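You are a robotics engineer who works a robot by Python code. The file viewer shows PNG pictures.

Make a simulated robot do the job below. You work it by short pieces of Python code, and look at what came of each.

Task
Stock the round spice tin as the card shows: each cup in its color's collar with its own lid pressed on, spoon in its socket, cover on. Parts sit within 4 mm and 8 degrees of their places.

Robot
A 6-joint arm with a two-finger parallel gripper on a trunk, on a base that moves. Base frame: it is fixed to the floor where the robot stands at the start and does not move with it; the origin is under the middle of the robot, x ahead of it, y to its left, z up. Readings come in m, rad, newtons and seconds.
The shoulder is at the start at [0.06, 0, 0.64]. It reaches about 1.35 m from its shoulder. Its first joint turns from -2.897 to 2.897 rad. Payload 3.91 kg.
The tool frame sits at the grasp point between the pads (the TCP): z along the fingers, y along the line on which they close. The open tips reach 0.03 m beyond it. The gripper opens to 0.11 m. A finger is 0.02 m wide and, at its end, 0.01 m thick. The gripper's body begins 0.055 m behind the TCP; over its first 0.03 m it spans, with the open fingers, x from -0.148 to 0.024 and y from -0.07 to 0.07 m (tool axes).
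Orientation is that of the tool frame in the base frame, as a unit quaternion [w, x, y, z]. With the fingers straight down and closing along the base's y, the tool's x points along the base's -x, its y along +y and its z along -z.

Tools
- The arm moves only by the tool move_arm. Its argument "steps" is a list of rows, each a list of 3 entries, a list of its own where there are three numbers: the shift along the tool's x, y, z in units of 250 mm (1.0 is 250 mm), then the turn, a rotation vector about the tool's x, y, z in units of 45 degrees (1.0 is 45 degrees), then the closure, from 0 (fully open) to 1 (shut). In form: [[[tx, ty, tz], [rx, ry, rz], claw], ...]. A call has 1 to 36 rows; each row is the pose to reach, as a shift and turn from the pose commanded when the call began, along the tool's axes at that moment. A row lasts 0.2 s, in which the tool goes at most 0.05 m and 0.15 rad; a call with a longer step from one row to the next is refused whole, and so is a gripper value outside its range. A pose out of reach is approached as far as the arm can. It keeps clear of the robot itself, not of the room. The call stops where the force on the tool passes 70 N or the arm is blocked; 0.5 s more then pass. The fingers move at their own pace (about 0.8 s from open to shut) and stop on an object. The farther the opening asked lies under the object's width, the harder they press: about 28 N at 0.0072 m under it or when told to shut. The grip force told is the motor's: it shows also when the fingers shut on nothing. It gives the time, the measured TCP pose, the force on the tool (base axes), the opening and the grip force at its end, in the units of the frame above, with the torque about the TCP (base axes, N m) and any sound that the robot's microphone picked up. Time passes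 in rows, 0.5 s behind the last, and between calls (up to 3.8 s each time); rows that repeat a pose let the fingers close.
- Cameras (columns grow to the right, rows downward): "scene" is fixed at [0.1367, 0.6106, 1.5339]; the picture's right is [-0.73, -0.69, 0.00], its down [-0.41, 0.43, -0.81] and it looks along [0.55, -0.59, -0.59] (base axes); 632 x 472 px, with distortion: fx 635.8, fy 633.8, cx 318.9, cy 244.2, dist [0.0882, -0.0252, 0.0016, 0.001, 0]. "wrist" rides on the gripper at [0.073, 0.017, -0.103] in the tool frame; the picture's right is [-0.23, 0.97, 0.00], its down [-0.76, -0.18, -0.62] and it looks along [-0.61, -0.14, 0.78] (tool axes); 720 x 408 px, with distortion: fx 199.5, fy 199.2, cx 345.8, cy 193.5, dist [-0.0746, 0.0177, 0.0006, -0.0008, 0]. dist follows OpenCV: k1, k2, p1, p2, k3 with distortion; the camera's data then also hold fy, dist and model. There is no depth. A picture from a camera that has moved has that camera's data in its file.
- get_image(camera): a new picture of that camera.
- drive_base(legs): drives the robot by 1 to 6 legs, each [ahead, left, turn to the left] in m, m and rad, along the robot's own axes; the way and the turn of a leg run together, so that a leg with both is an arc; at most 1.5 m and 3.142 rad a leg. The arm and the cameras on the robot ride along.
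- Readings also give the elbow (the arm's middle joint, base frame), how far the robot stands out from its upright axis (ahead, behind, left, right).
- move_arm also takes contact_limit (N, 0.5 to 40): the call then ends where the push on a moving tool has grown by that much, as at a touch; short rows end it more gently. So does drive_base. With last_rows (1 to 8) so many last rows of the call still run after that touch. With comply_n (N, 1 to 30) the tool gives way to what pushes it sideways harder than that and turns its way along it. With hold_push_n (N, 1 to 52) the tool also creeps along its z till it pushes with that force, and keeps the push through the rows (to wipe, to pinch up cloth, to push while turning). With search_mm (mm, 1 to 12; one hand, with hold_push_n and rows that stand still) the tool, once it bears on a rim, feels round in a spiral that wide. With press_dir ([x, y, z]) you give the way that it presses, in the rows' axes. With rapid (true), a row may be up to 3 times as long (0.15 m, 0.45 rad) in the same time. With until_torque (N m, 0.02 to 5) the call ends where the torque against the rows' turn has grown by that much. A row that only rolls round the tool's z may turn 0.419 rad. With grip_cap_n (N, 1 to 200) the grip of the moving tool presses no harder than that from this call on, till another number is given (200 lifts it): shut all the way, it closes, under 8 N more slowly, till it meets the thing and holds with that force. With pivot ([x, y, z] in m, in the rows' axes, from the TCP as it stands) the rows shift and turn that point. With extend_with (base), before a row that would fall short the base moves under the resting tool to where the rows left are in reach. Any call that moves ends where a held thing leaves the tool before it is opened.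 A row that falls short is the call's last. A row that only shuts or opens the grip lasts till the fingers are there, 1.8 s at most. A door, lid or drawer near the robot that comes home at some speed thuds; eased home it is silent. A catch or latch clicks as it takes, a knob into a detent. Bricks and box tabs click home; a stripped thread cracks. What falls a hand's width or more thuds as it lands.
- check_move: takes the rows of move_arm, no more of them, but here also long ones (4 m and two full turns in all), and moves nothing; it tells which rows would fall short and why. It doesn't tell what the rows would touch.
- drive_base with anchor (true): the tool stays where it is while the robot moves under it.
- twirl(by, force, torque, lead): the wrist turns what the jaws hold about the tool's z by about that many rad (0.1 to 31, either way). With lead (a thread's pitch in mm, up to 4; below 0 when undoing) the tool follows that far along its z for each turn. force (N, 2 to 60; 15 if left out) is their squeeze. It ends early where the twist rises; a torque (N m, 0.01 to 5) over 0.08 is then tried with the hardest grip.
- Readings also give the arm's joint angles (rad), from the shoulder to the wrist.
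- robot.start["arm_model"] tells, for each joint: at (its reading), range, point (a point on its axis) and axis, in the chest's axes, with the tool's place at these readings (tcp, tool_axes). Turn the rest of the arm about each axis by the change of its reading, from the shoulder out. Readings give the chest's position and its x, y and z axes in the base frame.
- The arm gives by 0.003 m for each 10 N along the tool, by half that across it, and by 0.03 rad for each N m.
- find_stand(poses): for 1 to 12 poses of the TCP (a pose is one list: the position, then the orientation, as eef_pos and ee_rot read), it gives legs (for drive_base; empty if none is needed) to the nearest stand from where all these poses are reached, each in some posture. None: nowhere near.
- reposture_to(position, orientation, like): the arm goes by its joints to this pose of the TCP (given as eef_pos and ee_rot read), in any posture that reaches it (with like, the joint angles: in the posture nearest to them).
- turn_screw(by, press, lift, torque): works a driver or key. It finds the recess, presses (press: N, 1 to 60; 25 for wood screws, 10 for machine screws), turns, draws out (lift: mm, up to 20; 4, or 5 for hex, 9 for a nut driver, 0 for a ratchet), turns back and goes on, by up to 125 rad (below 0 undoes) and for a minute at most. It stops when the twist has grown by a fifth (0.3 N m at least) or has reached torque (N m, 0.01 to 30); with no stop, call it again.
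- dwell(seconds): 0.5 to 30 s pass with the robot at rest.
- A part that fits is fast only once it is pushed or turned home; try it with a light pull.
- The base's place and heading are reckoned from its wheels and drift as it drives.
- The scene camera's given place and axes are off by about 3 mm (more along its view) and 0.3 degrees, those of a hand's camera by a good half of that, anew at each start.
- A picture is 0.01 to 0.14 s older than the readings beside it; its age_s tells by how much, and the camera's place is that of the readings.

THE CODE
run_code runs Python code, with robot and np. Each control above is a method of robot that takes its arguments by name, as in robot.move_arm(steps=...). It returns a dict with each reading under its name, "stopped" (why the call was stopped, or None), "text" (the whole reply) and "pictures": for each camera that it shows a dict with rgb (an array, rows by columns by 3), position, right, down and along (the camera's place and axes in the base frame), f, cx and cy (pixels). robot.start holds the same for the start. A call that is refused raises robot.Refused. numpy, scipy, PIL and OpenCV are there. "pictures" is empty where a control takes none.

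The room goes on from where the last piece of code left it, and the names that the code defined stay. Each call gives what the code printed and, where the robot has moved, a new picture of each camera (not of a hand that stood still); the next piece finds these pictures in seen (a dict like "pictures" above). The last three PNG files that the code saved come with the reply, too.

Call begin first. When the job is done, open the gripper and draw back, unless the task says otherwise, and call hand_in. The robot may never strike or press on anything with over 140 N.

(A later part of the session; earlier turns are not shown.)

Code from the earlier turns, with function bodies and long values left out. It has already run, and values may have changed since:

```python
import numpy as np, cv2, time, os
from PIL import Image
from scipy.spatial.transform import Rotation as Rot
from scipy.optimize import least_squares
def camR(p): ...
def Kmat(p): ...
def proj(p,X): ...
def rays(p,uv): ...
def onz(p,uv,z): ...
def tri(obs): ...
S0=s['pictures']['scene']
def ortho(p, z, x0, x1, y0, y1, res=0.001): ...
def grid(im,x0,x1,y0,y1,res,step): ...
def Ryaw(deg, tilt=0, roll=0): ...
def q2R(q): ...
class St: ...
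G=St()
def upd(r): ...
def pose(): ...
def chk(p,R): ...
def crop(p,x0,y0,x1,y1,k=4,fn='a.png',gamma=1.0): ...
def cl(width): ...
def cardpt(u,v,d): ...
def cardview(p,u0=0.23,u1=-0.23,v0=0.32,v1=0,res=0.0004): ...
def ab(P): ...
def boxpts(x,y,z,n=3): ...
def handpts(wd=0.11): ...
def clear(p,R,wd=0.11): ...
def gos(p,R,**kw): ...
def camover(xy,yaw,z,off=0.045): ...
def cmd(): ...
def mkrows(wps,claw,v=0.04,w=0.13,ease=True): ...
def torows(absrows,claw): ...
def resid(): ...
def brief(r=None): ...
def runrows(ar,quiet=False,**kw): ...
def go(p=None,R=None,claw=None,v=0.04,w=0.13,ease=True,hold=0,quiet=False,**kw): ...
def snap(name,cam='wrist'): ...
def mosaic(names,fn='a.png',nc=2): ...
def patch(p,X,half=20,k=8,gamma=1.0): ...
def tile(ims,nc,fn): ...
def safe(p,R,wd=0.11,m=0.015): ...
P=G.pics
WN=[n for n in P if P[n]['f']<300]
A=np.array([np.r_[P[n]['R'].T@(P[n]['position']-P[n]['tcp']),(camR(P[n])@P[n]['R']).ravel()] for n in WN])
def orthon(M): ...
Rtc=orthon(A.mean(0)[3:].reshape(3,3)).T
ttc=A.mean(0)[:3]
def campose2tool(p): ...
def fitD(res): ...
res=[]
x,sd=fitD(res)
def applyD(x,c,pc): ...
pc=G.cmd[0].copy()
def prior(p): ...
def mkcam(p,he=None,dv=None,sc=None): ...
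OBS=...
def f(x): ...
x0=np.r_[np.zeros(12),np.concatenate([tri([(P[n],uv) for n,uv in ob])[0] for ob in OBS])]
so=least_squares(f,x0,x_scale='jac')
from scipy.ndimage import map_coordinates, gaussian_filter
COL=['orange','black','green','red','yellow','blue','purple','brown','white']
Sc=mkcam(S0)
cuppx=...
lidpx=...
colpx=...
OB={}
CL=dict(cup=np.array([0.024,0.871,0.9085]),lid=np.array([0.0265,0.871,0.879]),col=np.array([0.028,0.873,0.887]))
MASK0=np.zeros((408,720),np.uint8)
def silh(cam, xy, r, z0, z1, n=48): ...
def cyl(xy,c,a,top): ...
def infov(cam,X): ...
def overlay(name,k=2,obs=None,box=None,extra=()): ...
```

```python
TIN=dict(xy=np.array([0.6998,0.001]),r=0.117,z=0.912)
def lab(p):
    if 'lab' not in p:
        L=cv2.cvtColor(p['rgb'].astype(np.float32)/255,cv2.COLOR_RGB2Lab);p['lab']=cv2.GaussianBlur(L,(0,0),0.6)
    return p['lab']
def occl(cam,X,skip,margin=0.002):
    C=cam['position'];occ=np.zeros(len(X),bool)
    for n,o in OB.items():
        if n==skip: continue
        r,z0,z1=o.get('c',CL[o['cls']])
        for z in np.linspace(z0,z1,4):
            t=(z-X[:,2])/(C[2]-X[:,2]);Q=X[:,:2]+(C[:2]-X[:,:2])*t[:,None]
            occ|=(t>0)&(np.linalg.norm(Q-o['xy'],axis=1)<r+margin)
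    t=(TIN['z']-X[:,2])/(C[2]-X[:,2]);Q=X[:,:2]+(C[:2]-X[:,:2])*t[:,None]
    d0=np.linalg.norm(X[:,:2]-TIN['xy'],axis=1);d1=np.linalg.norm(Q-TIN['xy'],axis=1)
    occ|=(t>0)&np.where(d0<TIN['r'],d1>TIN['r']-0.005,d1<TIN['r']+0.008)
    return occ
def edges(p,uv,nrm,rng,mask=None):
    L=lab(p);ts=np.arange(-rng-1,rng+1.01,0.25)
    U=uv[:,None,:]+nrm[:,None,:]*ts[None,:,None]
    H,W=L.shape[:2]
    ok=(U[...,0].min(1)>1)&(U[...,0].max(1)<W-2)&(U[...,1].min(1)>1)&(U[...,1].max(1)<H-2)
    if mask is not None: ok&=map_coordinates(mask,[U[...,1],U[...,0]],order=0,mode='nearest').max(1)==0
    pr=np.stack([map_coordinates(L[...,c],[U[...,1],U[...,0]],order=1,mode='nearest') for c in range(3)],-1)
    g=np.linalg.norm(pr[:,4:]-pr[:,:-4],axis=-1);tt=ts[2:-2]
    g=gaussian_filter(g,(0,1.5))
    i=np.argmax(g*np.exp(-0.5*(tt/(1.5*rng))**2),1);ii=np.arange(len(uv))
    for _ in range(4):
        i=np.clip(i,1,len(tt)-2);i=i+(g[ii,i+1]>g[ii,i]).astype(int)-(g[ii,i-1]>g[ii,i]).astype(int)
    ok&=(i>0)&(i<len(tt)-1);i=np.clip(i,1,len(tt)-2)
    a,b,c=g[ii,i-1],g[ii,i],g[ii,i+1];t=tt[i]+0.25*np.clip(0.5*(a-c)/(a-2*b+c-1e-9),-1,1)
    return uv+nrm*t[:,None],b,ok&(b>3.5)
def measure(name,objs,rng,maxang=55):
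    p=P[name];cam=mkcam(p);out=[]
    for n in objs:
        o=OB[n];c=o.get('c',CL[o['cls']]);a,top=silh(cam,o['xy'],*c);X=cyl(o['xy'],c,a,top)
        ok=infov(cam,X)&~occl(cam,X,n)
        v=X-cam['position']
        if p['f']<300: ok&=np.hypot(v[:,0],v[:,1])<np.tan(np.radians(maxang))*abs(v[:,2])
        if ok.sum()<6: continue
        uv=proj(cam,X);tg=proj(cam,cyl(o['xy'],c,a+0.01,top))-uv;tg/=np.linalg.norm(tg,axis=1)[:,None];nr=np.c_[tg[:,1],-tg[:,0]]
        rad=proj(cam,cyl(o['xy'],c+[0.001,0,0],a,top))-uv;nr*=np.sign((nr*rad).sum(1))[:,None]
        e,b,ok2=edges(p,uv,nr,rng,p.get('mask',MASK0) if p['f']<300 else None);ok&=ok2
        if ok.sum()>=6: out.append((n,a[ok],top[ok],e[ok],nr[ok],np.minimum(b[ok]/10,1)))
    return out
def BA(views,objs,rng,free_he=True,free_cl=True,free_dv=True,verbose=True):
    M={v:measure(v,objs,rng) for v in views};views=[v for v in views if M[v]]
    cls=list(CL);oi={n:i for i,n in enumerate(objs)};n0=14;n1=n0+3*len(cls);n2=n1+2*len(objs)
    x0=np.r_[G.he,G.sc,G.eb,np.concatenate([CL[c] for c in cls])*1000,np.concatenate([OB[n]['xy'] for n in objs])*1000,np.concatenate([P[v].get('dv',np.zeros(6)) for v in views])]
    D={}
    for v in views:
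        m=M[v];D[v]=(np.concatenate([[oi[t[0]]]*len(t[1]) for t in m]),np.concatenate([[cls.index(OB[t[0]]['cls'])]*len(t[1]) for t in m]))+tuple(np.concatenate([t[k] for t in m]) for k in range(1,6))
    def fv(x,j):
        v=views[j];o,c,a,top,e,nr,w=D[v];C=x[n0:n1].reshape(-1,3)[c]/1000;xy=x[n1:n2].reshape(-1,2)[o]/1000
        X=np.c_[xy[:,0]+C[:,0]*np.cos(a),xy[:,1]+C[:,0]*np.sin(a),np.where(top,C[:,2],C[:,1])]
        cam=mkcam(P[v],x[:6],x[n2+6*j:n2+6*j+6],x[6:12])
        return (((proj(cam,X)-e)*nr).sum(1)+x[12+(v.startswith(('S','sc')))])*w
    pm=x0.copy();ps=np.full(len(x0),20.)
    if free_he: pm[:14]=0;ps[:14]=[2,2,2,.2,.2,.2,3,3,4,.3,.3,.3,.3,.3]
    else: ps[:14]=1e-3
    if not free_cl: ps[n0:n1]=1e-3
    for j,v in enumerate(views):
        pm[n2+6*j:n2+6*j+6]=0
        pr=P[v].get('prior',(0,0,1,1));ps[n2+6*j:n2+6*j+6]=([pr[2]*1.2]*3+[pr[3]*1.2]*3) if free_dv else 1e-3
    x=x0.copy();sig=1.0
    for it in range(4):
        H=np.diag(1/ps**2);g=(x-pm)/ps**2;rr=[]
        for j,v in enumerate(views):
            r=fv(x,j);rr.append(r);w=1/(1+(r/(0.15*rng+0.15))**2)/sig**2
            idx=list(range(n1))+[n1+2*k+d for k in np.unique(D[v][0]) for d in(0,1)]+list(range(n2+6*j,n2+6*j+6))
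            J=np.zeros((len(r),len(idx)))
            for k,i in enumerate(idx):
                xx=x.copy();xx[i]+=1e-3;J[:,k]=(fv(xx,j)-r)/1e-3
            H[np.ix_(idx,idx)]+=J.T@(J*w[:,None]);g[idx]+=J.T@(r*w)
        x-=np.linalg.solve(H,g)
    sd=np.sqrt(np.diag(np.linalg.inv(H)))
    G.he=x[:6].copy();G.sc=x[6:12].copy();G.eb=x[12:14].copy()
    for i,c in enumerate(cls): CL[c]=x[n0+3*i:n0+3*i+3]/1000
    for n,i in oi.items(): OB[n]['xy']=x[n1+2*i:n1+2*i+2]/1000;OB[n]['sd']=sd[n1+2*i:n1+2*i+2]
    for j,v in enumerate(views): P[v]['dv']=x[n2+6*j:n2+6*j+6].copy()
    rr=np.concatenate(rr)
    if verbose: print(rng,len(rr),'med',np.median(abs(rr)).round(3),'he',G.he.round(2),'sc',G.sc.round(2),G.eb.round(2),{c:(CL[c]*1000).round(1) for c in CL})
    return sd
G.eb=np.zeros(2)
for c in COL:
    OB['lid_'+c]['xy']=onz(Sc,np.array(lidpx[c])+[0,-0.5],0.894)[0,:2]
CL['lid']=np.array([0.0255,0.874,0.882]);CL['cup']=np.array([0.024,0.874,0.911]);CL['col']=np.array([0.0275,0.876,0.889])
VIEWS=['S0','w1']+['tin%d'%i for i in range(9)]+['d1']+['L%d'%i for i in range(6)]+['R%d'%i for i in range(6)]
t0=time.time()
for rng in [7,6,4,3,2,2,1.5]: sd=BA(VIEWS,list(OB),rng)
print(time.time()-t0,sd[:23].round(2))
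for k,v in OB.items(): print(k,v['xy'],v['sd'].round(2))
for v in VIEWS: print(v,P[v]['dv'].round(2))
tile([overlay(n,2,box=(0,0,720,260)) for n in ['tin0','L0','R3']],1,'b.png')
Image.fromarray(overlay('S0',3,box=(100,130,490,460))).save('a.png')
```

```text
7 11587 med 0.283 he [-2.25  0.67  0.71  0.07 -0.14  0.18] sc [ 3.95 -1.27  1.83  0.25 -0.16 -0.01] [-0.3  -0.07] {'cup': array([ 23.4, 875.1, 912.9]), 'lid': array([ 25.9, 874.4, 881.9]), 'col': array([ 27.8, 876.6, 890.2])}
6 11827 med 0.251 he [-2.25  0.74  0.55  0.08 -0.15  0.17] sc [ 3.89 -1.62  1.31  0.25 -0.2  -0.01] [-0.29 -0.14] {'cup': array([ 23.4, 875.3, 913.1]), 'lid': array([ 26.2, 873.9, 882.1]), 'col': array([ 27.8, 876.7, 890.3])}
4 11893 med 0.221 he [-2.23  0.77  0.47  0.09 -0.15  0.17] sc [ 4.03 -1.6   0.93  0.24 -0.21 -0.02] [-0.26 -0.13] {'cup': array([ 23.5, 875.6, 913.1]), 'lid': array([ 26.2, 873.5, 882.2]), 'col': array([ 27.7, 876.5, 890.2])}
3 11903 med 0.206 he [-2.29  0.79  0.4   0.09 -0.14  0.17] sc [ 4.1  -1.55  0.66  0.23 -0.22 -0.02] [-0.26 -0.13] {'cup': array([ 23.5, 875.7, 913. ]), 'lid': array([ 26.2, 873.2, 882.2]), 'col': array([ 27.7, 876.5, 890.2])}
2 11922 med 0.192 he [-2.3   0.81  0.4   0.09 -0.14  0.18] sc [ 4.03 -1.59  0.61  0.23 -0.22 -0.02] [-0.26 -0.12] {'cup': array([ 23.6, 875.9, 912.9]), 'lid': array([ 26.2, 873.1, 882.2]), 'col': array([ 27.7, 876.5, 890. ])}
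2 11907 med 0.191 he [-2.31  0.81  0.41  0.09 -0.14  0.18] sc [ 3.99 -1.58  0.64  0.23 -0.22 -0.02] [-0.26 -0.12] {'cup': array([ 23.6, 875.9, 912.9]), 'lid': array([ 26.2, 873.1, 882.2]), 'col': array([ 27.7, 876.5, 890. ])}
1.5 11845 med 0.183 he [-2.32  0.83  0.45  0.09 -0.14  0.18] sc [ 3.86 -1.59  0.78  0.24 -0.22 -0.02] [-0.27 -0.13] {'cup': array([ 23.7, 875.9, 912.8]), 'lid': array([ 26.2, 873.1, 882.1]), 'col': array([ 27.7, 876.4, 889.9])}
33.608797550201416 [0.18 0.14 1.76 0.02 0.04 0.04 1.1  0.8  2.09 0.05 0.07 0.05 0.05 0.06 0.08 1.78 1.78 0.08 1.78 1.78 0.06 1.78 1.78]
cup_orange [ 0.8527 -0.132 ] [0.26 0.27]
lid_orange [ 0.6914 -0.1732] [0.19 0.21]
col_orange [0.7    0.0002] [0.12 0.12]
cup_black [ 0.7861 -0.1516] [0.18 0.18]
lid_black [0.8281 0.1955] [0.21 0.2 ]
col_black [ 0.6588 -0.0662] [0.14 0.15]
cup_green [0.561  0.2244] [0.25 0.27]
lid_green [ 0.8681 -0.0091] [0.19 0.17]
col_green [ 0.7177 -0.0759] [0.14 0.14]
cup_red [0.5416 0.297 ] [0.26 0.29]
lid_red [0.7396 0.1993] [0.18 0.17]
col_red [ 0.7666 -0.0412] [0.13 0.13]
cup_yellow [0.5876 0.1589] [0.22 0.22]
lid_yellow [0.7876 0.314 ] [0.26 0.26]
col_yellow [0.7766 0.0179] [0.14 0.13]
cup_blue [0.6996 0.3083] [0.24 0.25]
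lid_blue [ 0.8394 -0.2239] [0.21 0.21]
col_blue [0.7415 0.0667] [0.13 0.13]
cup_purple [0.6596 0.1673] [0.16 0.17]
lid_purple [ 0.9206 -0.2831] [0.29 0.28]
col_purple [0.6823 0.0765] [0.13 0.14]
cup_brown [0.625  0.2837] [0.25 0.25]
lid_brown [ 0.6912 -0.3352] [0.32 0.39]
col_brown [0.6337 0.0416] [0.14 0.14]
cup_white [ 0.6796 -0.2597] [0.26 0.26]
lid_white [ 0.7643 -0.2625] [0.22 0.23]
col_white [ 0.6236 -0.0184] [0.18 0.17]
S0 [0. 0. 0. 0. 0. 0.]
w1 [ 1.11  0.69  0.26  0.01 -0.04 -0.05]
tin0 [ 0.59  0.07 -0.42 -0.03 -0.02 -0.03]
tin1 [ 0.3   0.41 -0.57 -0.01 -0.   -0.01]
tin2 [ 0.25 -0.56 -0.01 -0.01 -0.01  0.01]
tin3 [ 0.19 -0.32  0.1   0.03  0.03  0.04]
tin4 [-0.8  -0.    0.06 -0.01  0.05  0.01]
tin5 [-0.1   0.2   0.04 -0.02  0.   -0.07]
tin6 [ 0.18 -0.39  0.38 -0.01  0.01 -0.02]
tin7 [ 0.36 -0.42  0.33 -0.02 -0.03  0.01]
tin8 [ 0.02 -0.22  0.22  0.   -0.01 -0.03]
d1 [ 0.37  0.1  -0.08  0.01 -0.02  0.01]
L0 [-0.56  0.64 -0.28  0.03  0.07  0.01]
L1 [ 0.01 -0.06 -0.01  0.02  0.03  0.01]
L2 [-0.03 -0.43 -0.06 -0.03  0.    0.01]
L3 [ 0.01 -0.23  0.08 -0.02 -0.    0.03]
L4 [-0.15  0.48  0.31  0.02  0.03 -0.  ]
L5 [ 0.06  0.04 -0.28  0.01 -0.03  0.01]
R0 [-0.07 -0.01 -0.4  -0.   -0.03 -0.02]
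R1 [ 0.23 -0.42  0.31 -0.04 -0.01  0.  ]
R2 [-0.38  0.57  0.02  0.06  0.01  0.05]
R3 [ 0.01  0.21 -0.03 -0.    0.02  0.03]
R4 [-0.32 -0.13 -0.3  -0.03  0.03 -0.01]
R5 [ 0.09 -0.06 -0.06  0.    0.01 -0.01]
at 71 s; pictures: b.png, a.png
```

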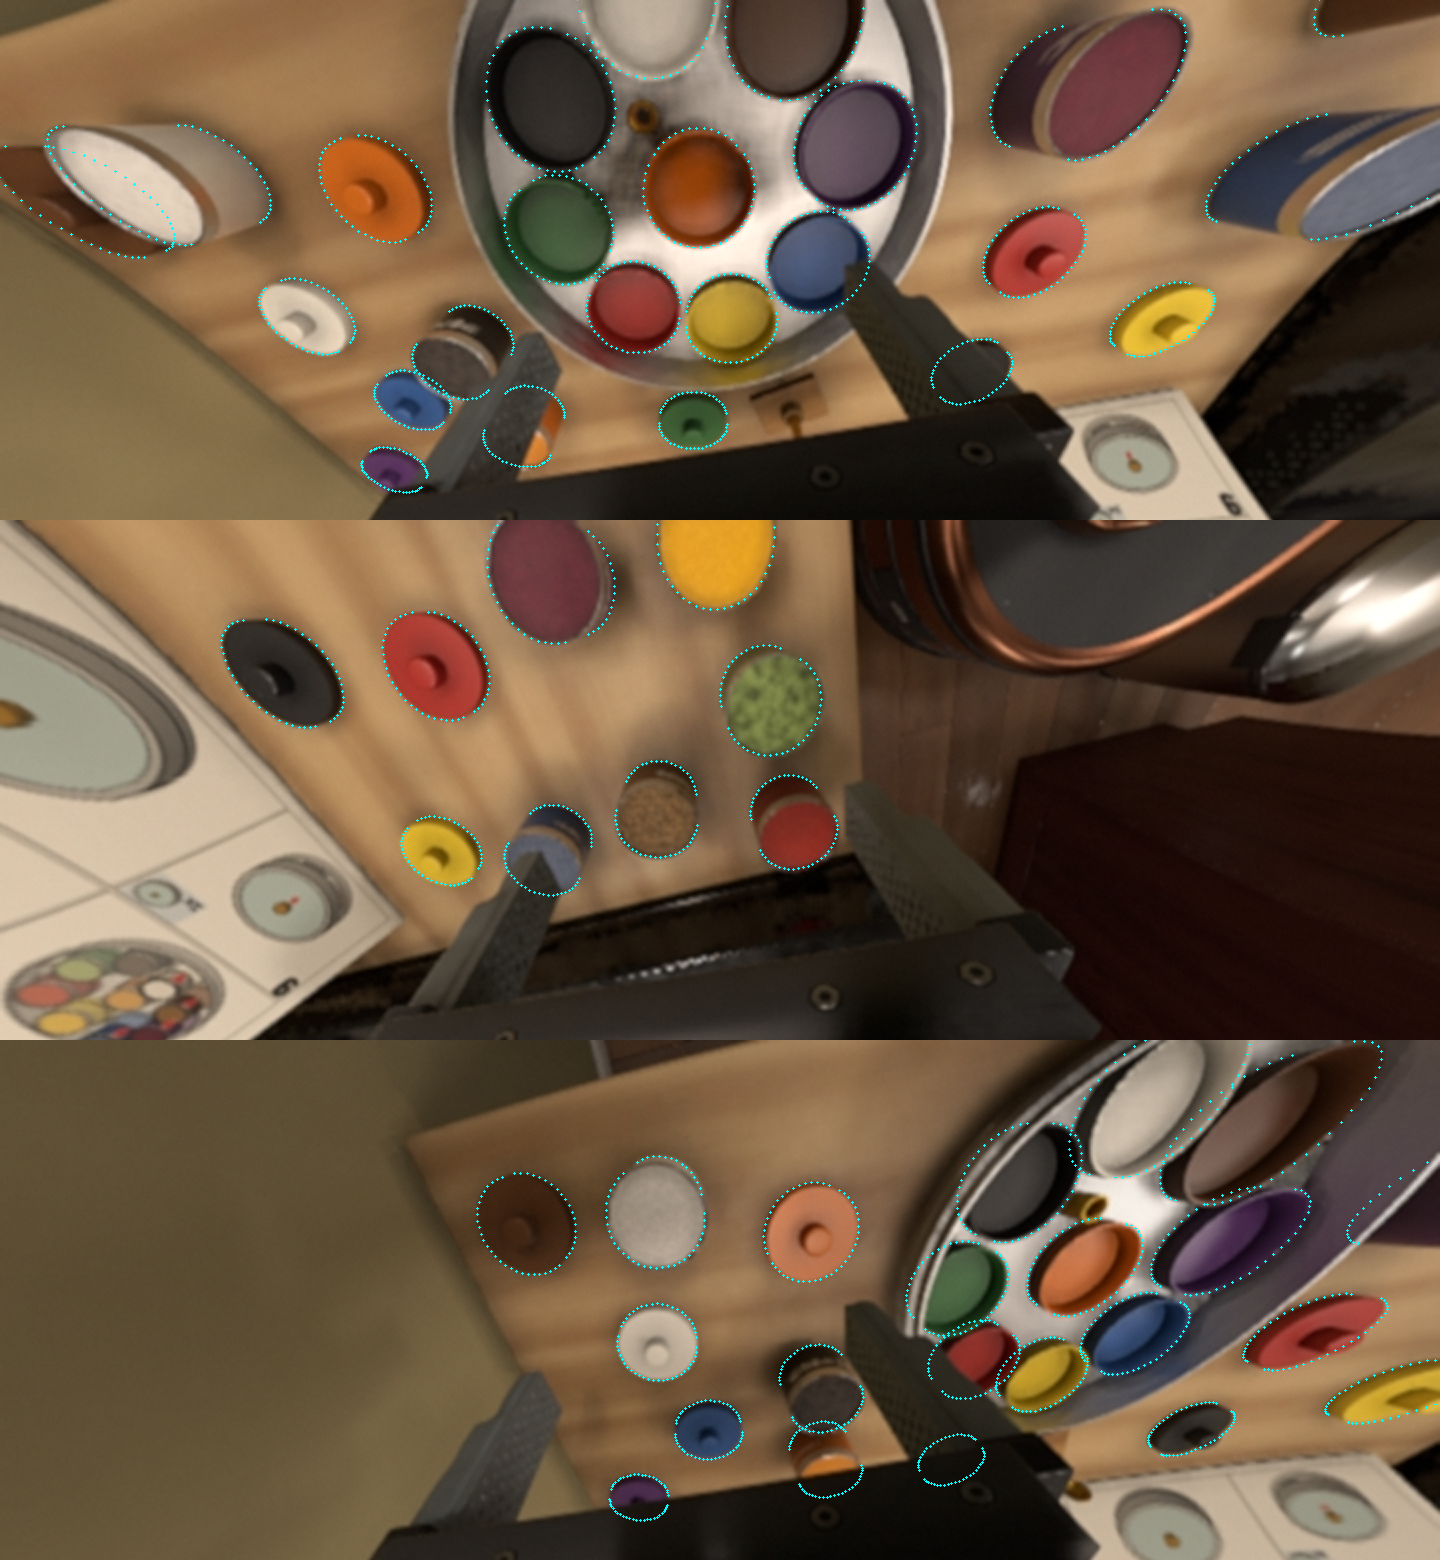

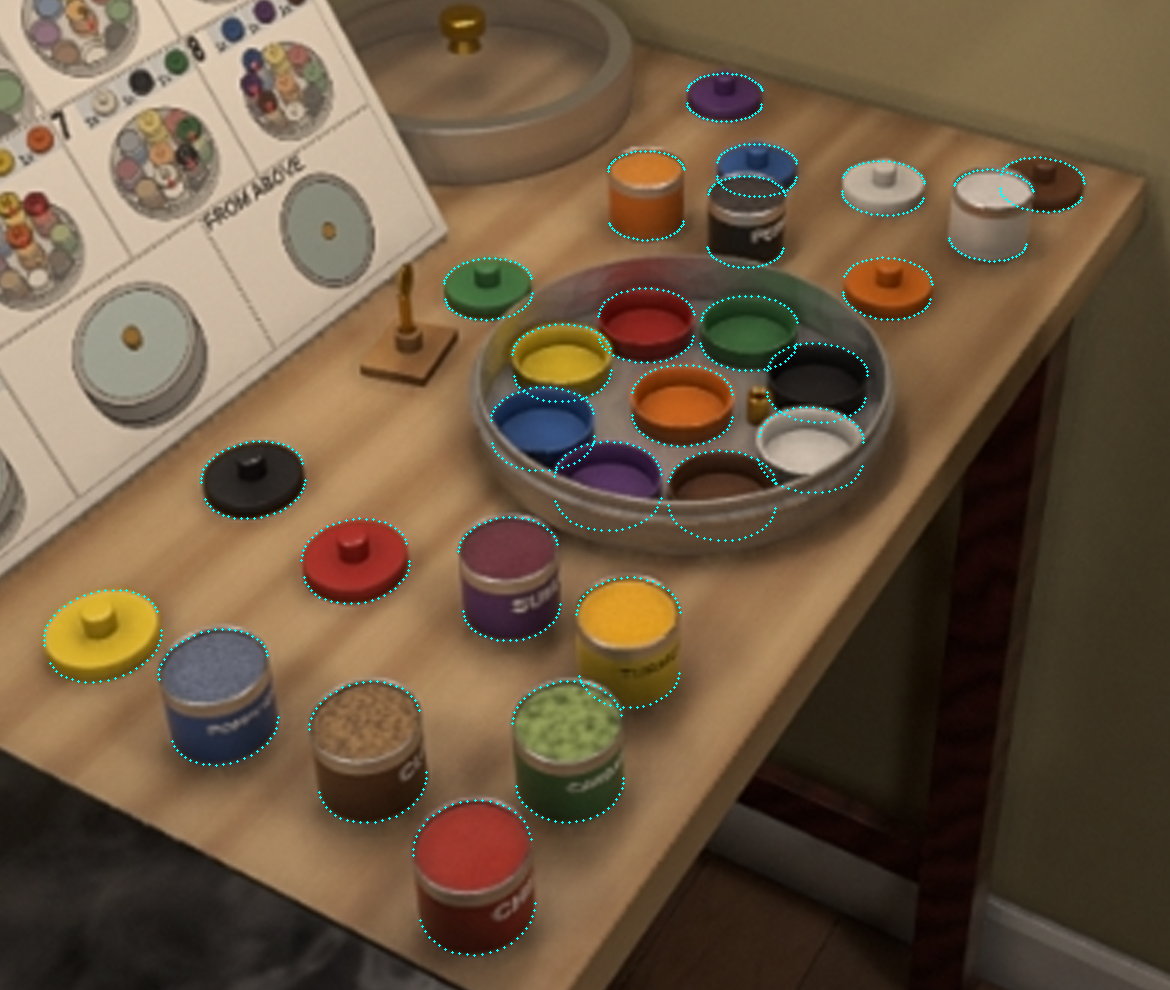

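```python
TC=np.mean([OB['col_'+c]['xy'] for c in COL],0);print(TC)
for c in COL[1:]:
    d=OB['col_'+c]['xy']-TC;print(c,np.linalg.norm(d).round(4),np.degrees(np.arctan2(d[1],d[0])).round(2))
# consistency map over (r,z): mean brightness & edge strength around circle, all views
def ringmap(xy,rs,zs,views,n=90):
    a=np.arange(n)*2*np.pi/n
    Rr,Z=np.meshgrid(rs,zs);acc=np.zeros(Rr.shape);gr=np.zeros(Rr.shape);cnt=np.zeros(Rr.shape)
    for v in views:
        cam=mkcam(P[v]);L=lab(P[v])[...,0];H,W=L.shape
        for ai in a:
            X=np.c_[xy[0]+Rr.ravel()*np.cos(ai),xy[1]+Rr.ravel()*np.sin(ai),Z.ravel()]
            uv=proj(cam,X);ok=infov(cam,X)&(uv[:,0]>1)&(uv[:,0]<W-2)&(uv[:,1]>1)&(uv[:,1]<H-2)
            if cam['f']<300: ok&=map_coordinates(MASK0,[uv[:,1],uv[:,0]],order=0,mode='nearest')==0
            I=map_coordinates(L,[uv[:,1],uv[:,0]],order=1,mode='nearest').reshape(Rr.shape);ok=ok.reshape(Rr.shape)
            acc+=I*ok;gr+=abs(np.gradient(I,axis=1))*ok;cnt+=ok
    return acc/np.maximum(cnt,1),gr/np.maximum(cnt,1)
import matplotlib;matplotlib.use('Agg');import matplotlib.pyplot as plt
rs=np.arange(0.104,0.128,0.00025);zs=np.arange(0.870,0.925,0.0005)
A1,G1=ringmap(TC,rs,zs,['tin%d'%i for i in range(9)]+['d1','L5','R0','R1','R2','R3','L1'],60)
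fig,ax=plt.subplots(1,2,figsize=(13,10))
for a_,M in zip(ax,(A1,G1)): a_.imshow(M,origin='lower',extent=[rs[0]*1e3,rs[-1]*1e3,zs[0]*1e3,zs[-1]*1e3],cmap='turbo');a_.grid(alpha=.3)
plt.tight_layout();plt.savefig('a.png');plt.close()
```

```text
[0.7001 0.0001]
black 0.0781 -121.93
green 0.0781 -76.95
red 0.0783 -31.87
yellow 0.0785 13.06
blue 0.0784 58.11
purple 0.0784 103.09
brown 0.0783 147.98
white 0.0787 -166.4
Traceback (most recent call last):
  File "code20", line 18, in <module>
    import matplotlib;matplotlib.use('Agg');import matplotlib.pyplot as plt
    ^^^^^^^^^^^^^^^^^
ModuleNotFoundError: No module named 'matplotlib'
at 71 s; pictures: none, as the robot has not moved
```

```python
def showmap(Ms,rs,zs,fn,k=20,step=2):
    out=[]
    for M in Ms:
        im=cv2.applyColorMap((255*(M-M.min())/(M.max()-M.min())).astype(np.uint8)[::-1],cv2.COLORMAP_TURBO)[...,::-1]
        W=int((rs[-1]-rs[0])*1000*k);H=int((zs[-1]-zs[0])*1000*k);im=cv2.resize(np.ascontiguousarray(im),(W,H),interpolation=cv2.INTER_CUBIC)
        for r in np.arange(np.ceil(rs[0]*1000/step)*step,rs[-1]*1000,step):
            c=int((r-rs[0]*1000)*k);cv2.line(im,(c,0),(c,H),(90,90,90),1);cv2.putText(im,'%d'%r,(c+1,H-4),0,0.4,(255,255,255),1)
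        for z in np.arange(np.ceil(zs[0]*1000/step)*step,zs[-1]*1000,step):
            c=int((zs[-1]*1000-z)*k);cv2.line(im,(0,c),(W,c),(90,90,90),1);cv2.putText(im,'%d'%z,(2,c-2),0,0.4,(255,255,255),1)
        out.append(im)
    Image.fromarray(np.hstack(out)).save(fn)
rs=np.arange(0.104,0.128,0.00025);zs=np.arange(0.870,0.925,0.0005)
A1,G1=ringmap(TC,rs,zs,['tin%d'%i for i in range(9)]+['d1','L5','R0','R1','R2','R3','L1'],60)
A2,G2=ringmap(TC,rs,zs,['S0'],120)
showmap([A1,G1,A2],rs,zs,'a.png')
```

```text
at 71 s; pictures: a.png
```

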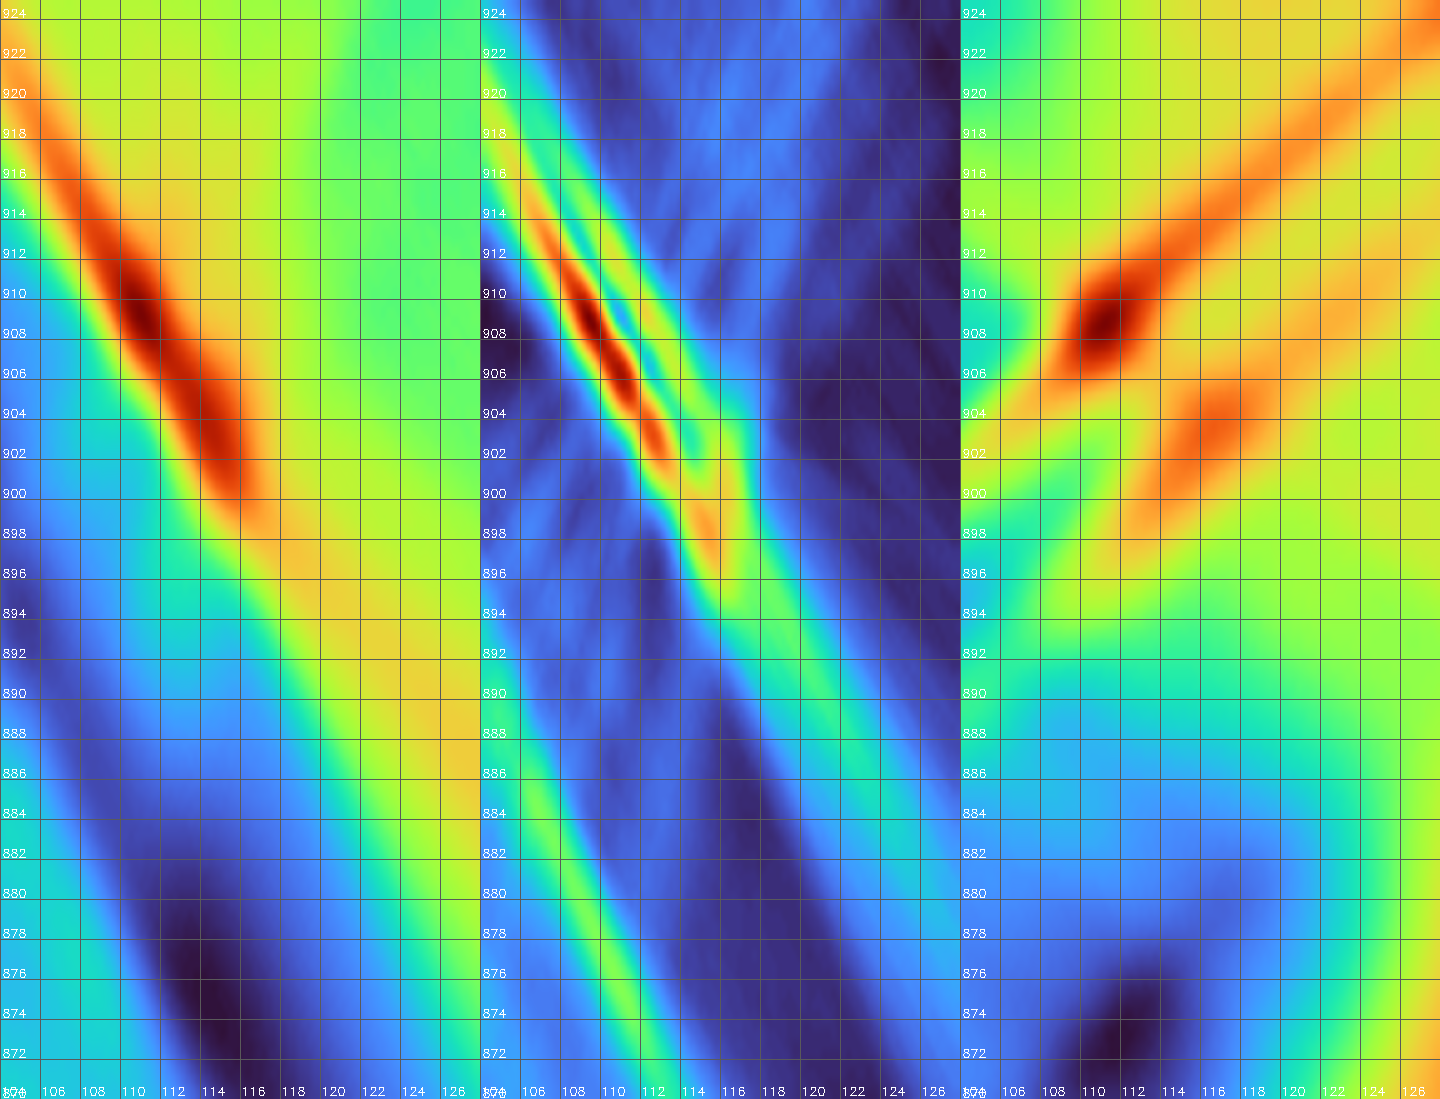

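```python
TIN.update(xy=TC,r=0.112,z=0.909)
def toolcam(p):
    q=dict(p);q['position']=ttc+G.he[:3]/1000;Rc=Rot.from_rotvec(np.radians(G.he[3:])).as_matrix()@Rtc
    q['right'],q['down'],q['along']=Rc.T;return q
def planeview(cam,o,e1,e2,r1,r2,res=0.0001,step=0.005,gamma=1.0):
    # o+e1*a+e2*b ; a to the right, b downward
    a=np.arange(r1[0],r1[1],res);b=np.arange(r2[0],r2[1],res);A_,B_=np.meshgrid(a,b)
    X=np.array(o)+A_.reshape(-1,1)*np.array(e1)+B_.reshape(-1,1)*np.array(e2)
    uv=proj(cam,X).astype(np.float32);uv[~infov(cam,X)]=-100
    im=cv2.remap(cam['rgb'],uv[:,0].reshape(A_.shape),uv[:,1].reshape(A_.shape),cv2.INTER_CUBIC)
    im=(255*(im/255.)**gamma).astype(np.uint8)
    if step:
        ov=im.copy()
        for v in np.arange(np.ceil(r1[0]/step)*step,r1[1],step):
            c=int(round((v-r1[0])/res));cv2.line(ov,(c,0),(c,im.shape[0]),(0,255,255),1);cv2.putText(im,'%d'%round(v*1000),(c+1,11),0,0.36,(255,255,255),1)
        for v in np.arange(np.ceil(r2[0]/step)*step,r2[1],step):
            c=int(round((v-r2[0])/res));cv2.line(ov,(0,c),(im.shape[1],c),(0,255,255),1);cv2.putText(im,'%d'%round(v*1000),(1,c-2),0,0.36,(255,255,255),1)
        im=cv2.addWeighted(im,0.7,ov,0.3,0)
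    return im
Image.fromarray(planeview(toolcam(P['card2']),[0.01,0,0],[0,1,0],[0,0,1],(-0.085,0.085),(-0.05,0.04),0.000125,gamma=0.6)).save('a.png')
# socket
OB['socket']=dict(xy=np.array([0.6653,-0.0245]),cls='sock');CL['sock']=np.array([0.0065,0.8765,0.895])
for rng in [2,1.5,1.5]: BA(VIEWS,[n for n in OB if n.startswith(('col','sock'))],rng,free_he=False)
print(OB['socket']);d=OB['socket']['xy']-TC;print(np.linalg.norm(d),np.degrees(np.arctan2(d[1],d[0])))
ims=[]
for n in ['tin1','tin4','tin7','d1','R2','S0','L5','R0']:
    cam=mkcam(P[n]);o=np.array([0.8505,0.0635,0.874]);d=o-cam['position'];d[2]=0;d/=np.linalg.norm(d)
    ims.append(planeview(cam,o,[d[1],-d[0],0],[0,0,-1],(-0.0175,0.0175),(-0.085,0.005),0.0002,gamma=0.8));print(n,np.degrees(np.arctan2(d[1],d[0])))
tile(ims,8,'b.png')
```

```text
2 6057 med 0.205 he [-2.32  0.83  0.45  0.09 -0.14  0.18] sc [ 3.86 -1.59  0.78  0.24 -0.22 -0.02] [-0.27 -0.13] {'cup': array([ 23.7, 875.9, 912.8]), 'lid': array([ 26.2, 873.1, 882.1]), 'col': array([ 27.8, 876.4, 889.9]), 'sock': array([  6.5, 877. , 894.2])}
1.5 6046 med 0.202 he [-2.32  0.83  0.45  0.09 -0.14  0.18] sc [ 3.86 -1.59  0.78  0.24 -0.22 -0.02] [-0.27 -0.13] {'cup': array([ 23.7, 875.9, 912.8]), 'lid': array([ 26.2, 873.1, 882.1]), 'col': array([ 27.8, 876.4, 889.9]), 'sock': array([  6.5, 877.1, 894. ])}
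1.5 6044 med 0.201 he [-2.32  0.83  0.45  0.09 -0.14  0.18] sc [ 3.86 -1.59  0.78  0.24 -0.22 -0.02] [-0.27 -0.13] {'cup': array([ 23.7, 875.9, 912.8]), 'lid': array([ 26.2, 873.1, 882.1]), 'col': array([ 27.8, 876.4, 889.8]), 'sock': array([  6.5, 877.1, 893.8])}
{'xy': array([ 0.6656, -0.0245]), 'cls': 'sock', 'sd': array([0.1238, 0.1291])}
0.042387560520541 -144.54631380607506
tin1 9.11758761602209
tin4 8.708116045694068
tin7 34.32226758024073
d1 34.33552923167899
R2 67.38791170817721
S0 -37.53832788116622
L5 -56.608413698568064
R0 -107.26028229311001
at 71 s; pictures: a.png, b.png
```

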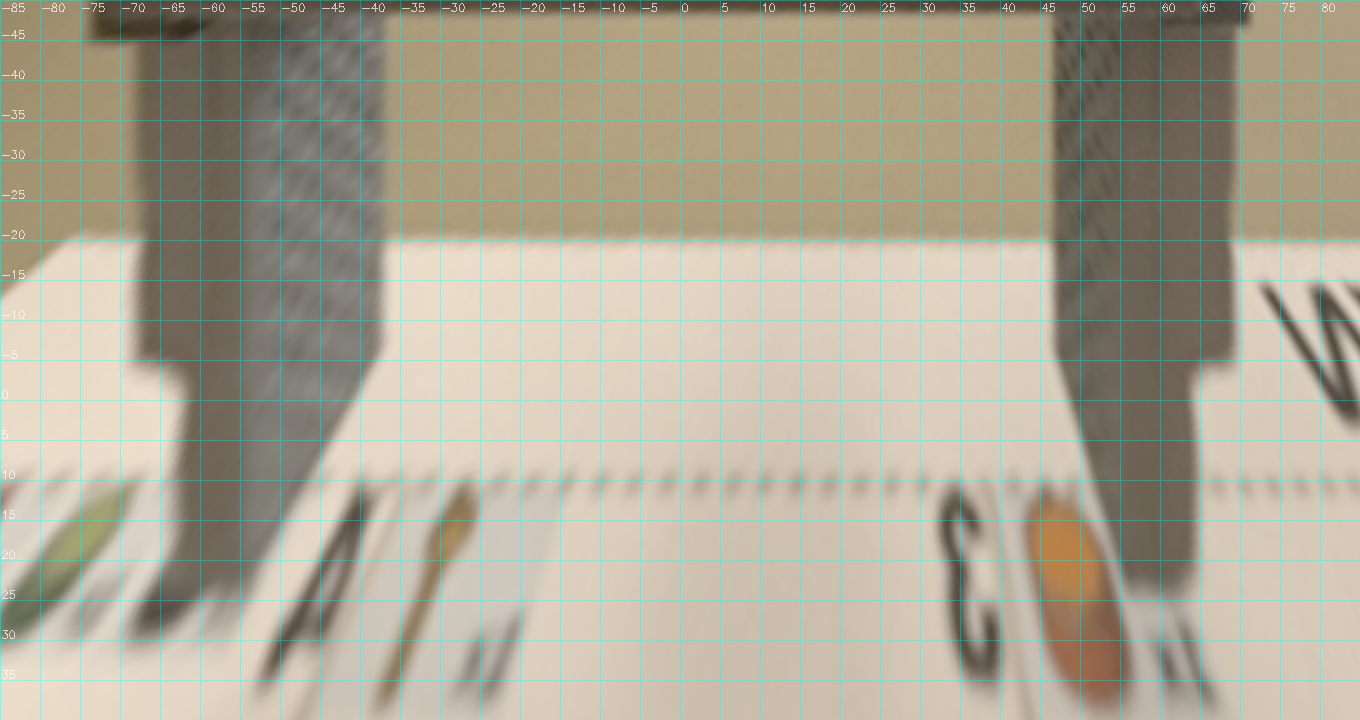

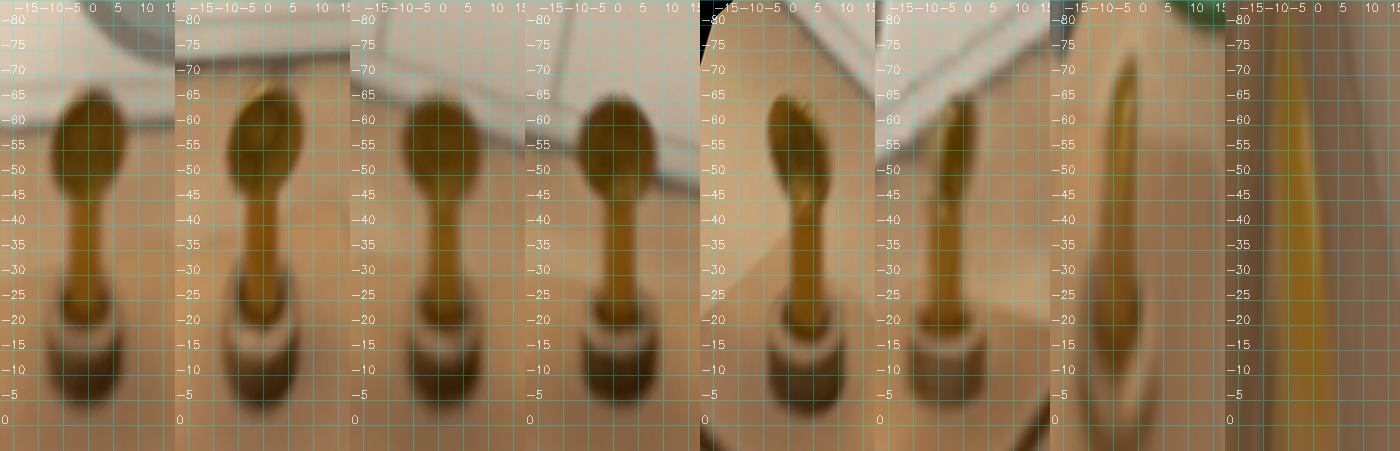

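```python
def tri2(ob): return tri([(mkcam(P[n]),uv) for n,uv in ob])
BR=tri2([('S0',(249,208.5)),('R1',(429,22)),('tin2',(582,73)),('tin9',(72,75))]);print(BR)
BL=tri2([('S0',(71.5,343)),('L0',(200,200)),('tin8',(103,200)),('tin5',(623,142))]);print(BL)
TR=tri2([('S0',(169.5,57)),('card1',(247,214))]);print(TR)
TL=tri2([('card1',(564,162)),('card3',(594,188))]);print(TL)
# photometric plane fit over card views
def cardimg(n,c0_,cu_,cv2_,U,V):
    cam=mkcam(P[n]);X=c0_+U.reshape(-1,1)*cu_+V.reshape(-1,1)*cv2_;uv=proj(cam,X);L=lab(P[n])[...,0];H,W=L.shape
    ok=infov(cam,X)&(uv[:,0]>1)&(uv[:,0]<W-2)&(uv[:,1]>1)&(uv[:,1]<H-2)
    if cam['f']<300: ok&=map_coordinates(MASK0,[uv[:,1],uv[:,0]],order=0,mode='nearest')==0
    I=map_coordinates(L,[uv[:,1],uv[:,0]],order=1,mode='nearest').reshape(U.shape);ok=ok.reshape(U.shape).astype(float)
    lo=gaussian_filter(I*ok,5)/(gaussian_filter(ok,5)+1e-6)
    return gaussian_filter((I/(lo+1)-1)*ok,0.8),ok
U,V=np.meshgrid(np.arange(-0.2,0.2,0.0015),np.arange(0.01,0.295,0.0015))
def frame(x):
    a=np.radians(x[1]);t=np.radians(x[2]);cu_=np.array([-np.sin(a),np.cos(a),0]);h=np.array([np.cos(a),np.sin(a),0]);v=h*np.sin(t)+np.array([0,0,np.cos(t)])
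    return (BR[0]+BL[0])/2*[1,1,0]+[0,0,0.875]+h*x[0]/1000,cu_,v
def cost(x):
    ims=[cardimg(n,*frame(x),U,V) for n in ['S0','card1','card2','card3','L4','L5','R0','tin7','R2']]
    S_=sum(i*o for i,o in ims);return -((S_**2).sum()-sum(((i*o)**2).sum() for i,o in ims))
from scipy.optimize import minimize
so=minimize(cost,[0,11.3,30],method='Nelder-Mead',options=dict(initial_simplex=[[0,11.3,30],[3,11.3,30],[0,12,30],[0,11.3,31]],xatol=0.05,fatol=0.5));print(so.x,so.fun)
c0,cu,cv_=frame(so.x);cn=np.cross(cv_,cu);cn*=np.sign(cn[2]);print(c0,cu,cv_,cn)
for X in (BR,BL,TR,TL): print((X[0]-c0)@np.array([cu,cv_,cn]).T)
Image.fromarray(planeview(mkcam(P['card2']),c0,-cu,-cv_,(0,0.1),(-0.29,-0.17),0.00012,0.01)).save('a.png')
```

```text
(array([ 0.9354, -0.0351,  0.8747]), [array([-0.6, -0.9]), array([-1.2,  1. ]), array([-1.8, -1.6]), array([-2.3, -1.1])])
(array([0.8489, 0.3748, 0.8818]), [array([ 0.1, -1.9]), array([1. , 0.8]), array([ 1.1, -3. ]), array([ 4.3, -1.3])])
(array([ 1.0808, -0.0002,  1.1349]), [array([-3.5,  1.9]), array([-4.3,  2.7])])
(array([0.9955, 0.4088, 1.1378]), [array([-0.2,  0.1]), array([ 0.2, -0.1])])
[-2.3177 11.6913 29.7587] -11119.543561983552
[0.8899 0.1694 0.875 ] [-0.2026  0.9793  0.    ] [0.4861 0.1006 0.8681] [-0.8501 -0.1759  0.4963]
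[-0.2094  0.0013 -0.0029]
[0.2094 0.0066 0.0021]
[-0.2048  0.3013 -0.0035]
[ 0.213   0.3036 -0.0015]
at 71 s; pictures: a.png
```

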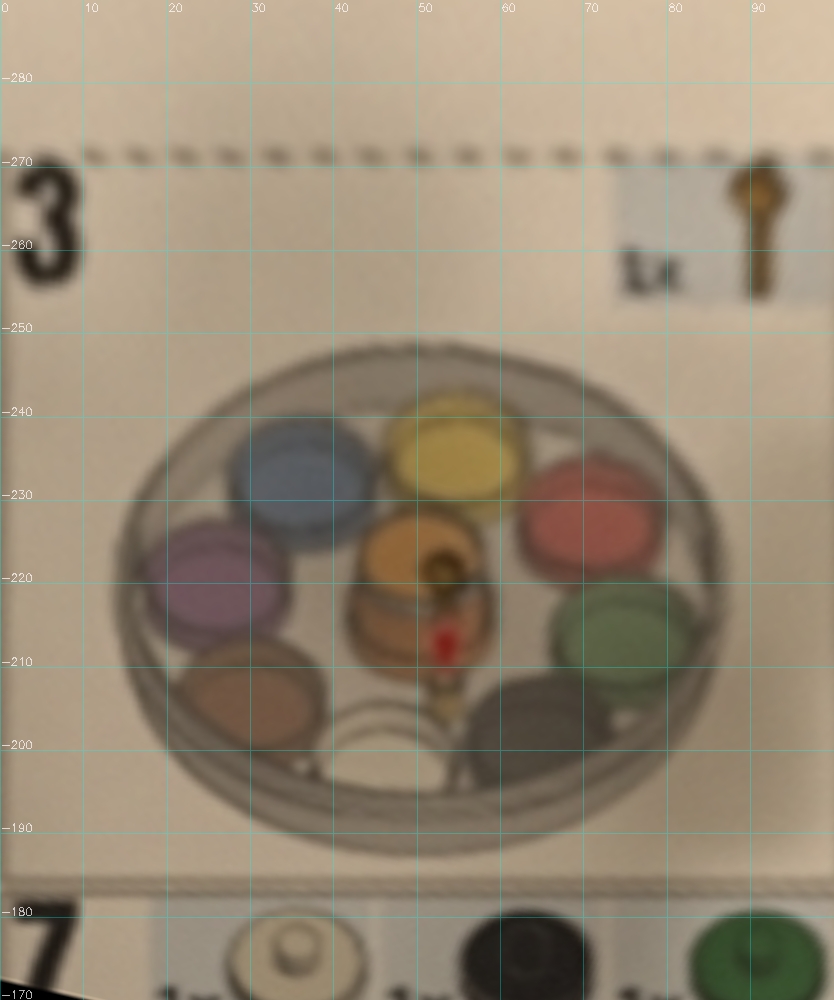

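```python
def cardlook(u,v,D,dirt=(-0.25,0.75,0.6),yaw=-78.3):
    R=Ryaw(yaw);d=np.array(dirt);d=d/np.linalg.norm(d)
    C=cardpt(u,v,0)-R@d*D
    return C-R@(ttc+G.he[:3]/1000),R
def handpts(wd=0.11):
    d={'fing':np.r_[boxpts((-.01,.01),(wd/2,wd/2+.014),(-.045,.03)),boxpts((-.01,.01),(-wd/2-.014,-wd/2),(-.045,.03))],
       'body':boxpts((-.026,.026),(-.072,.072),(-.13,-.05)),
       'copper':boxpts((-.165,-.07),(-.045,.045),(-.18,-.055)),
       'cam':boxpts((.055,.105),(-.005,.045),(-.135,-.085))}
    sp=np.array([[a,b,c] for a in(-1,0,1) for b in (-1,0,1) for c in(-1,0,1) if (a,b,c)!=(0,0,0)],float)
    d['wrist']=sp/np.linalg.norm(sp,axis=1)[:,None]*0.08+[0,0,-0.205]
    return d
def gos(p,R,wd=None,m=0.015,**kw):
    if wd is None: wd=max(G.last['grip_width'],0.11*(1-kw.get('claw',G.claw)))
    for pp,RR in mkrows([(np.array(p,float),R)],0): assert safe(pp,RR,wd,m)
    return go(p,R,**kw)
pt,Rt=cardlook(-0.06,0.23,0.112);print(pt,clear(pt,Rt,0.0))
gos([0.78,-0.05,1.08],Ryaw(60),claw=0.97)
gos([0.78,0.0,1.08],Rt)
chk(pt,Rt)
gos(pt,Rt,v=0.025,hold=1)
p=snap('card4')
ims=[planeview(mkcam(p),c0,-cu,-cv_,(0.01,0.1),(-0.28,-0.185),0.0001,0)]
tile(ims,1,'a.png')
```

```text
[0.9219 0.0721 1.039 ] {'fing': (0.044, 0.392, 0.137), 'body': (0.034, 0.376, 0.217), 'copper': (0.059, 0.237, 0.222), 'cam': (0.074, 0.457, 0.252), 'wrist': (0.096, 0.322, 0.292)}
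t 74.1 p [0.7823, -0.0492, 1.0806] rpy [-0.   0.2 60.3] res [ 2.3   0.8   0.6  -0.16  0.04  0.26] F [0.6, 0.1, 0.5] T [0.0, 0.03, -0.01] w 0.0032 gf 0.1  
t 80.0 p [0.7805, 0.0006, 1.0804] rpy [  0.    0.  -78.1] res [ 0.5   0.6   0.4  -0.    0.    0.23] F [0.4, 0.8, -0.6] T [-0.01, 0.0, 0.0] w 0.0032 gf 0.1  
every row is in reach
t 82.3 p [0.922, 0.0727, 1.0401] rpy [ -0.2   0.  -78.1] res [ 0.07  0.61  1.14 -0.02  0.16  0.23] F [-0.2, 0.8, -0.7] T [-0.02, 0.02, 0.0] w 0.0032 gf 0.1
at 82 s; pictures: scene, wrist, a.png
```

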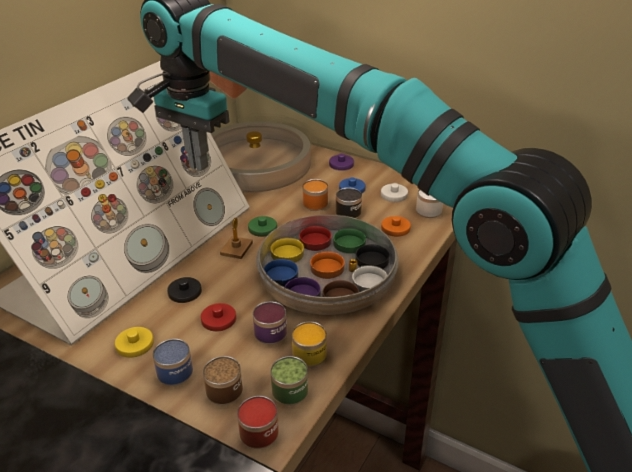

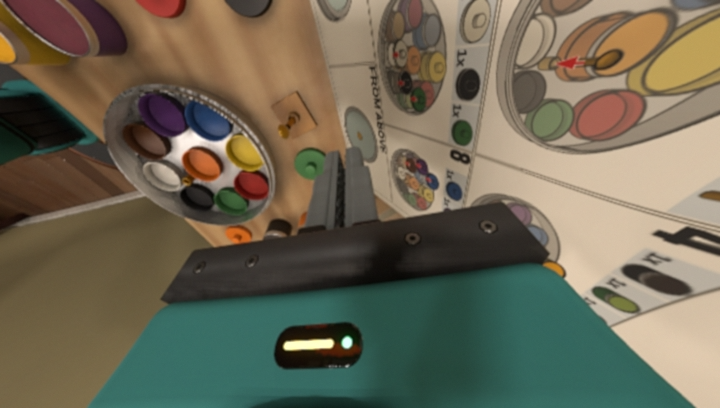

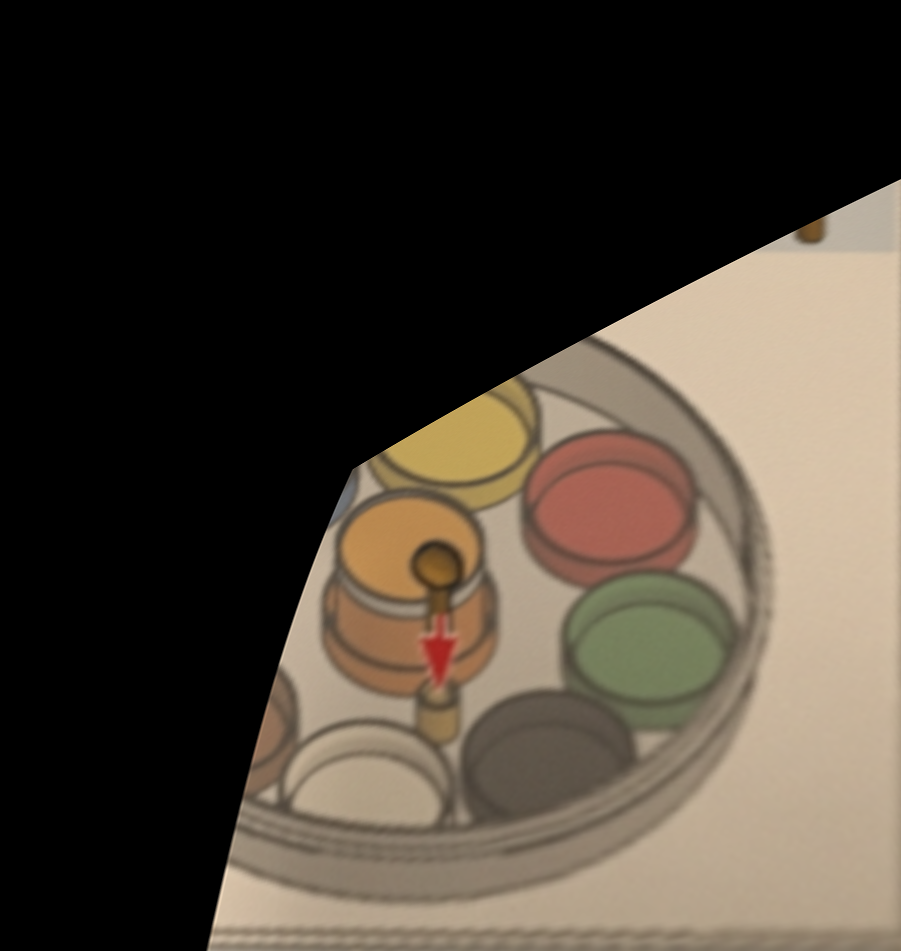

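```python
def cardpatch(n,u,v,h=0.01,res=0.00004): return planeview(mkcam(P[n]),c0,-cu,-cv_,(-u-h,-u+h),(-v-h,-v+h),res,0,gamma=0.75)
pt,Rt=cardlook(-0.091,0.267,0.108);gos(pt,Rt,v=0.025,hold=1);snap('card5')
pt,Rt=cardlook(-0.153,0.125,0.112);print(pt,clear(pt,Rt,0))
pt2,_=cardlook(-0.15,0.222,0.112);gos(pt2,Rt,v=0.025,hold=1);snap('card6')
ims=[cardpatch('card4',-0.0535,0.219),cardpatch('card5',-0.091,0.263),cardpatch('card6',-0.152,0.212)]
tile(ims,3,'a.png')
Image.fromarray(planeview(mkcam(P['card6']),c0,-cu,-cv_,(0.10,0.2),(-0.26,-0.09),0.00014,0)).save('b.png')
```

```text
t 83.5 p [0.9502, 0.0468, 1.0681] rpy [  0.    0.  -78.1] res [ 0.84  1.72 -0.56  0.   -0.    0.23] F [-0.5, 0.2, -0.2] T [0.0, 0.01, 0.01] w 0.0032 gf 0.1  
[ 0.8897 -0.0295  0.9478] {'fing': (0.044, 0.299, 0.046), 'body': (0.034, 0.282, 0.126), 'copper': (0.079, 0.143, 0.131), 'cam': (0.074, 0.364, 0.161), 'wrist': (0.096, 0.229, 0.201)}
t 85.0 p [0.936, -0.0161, 1.0333] rpy [  0.    0.  -78.1] res [-0.28  0.74  1.29  0.   -0.    0.23] F [0.0, 0.3, -0.7] T [0.0, 0.01, 0.04] w 0.0032 gf 0.0
at 85 s; pictures: scene, wrist, a.png, b.png
```

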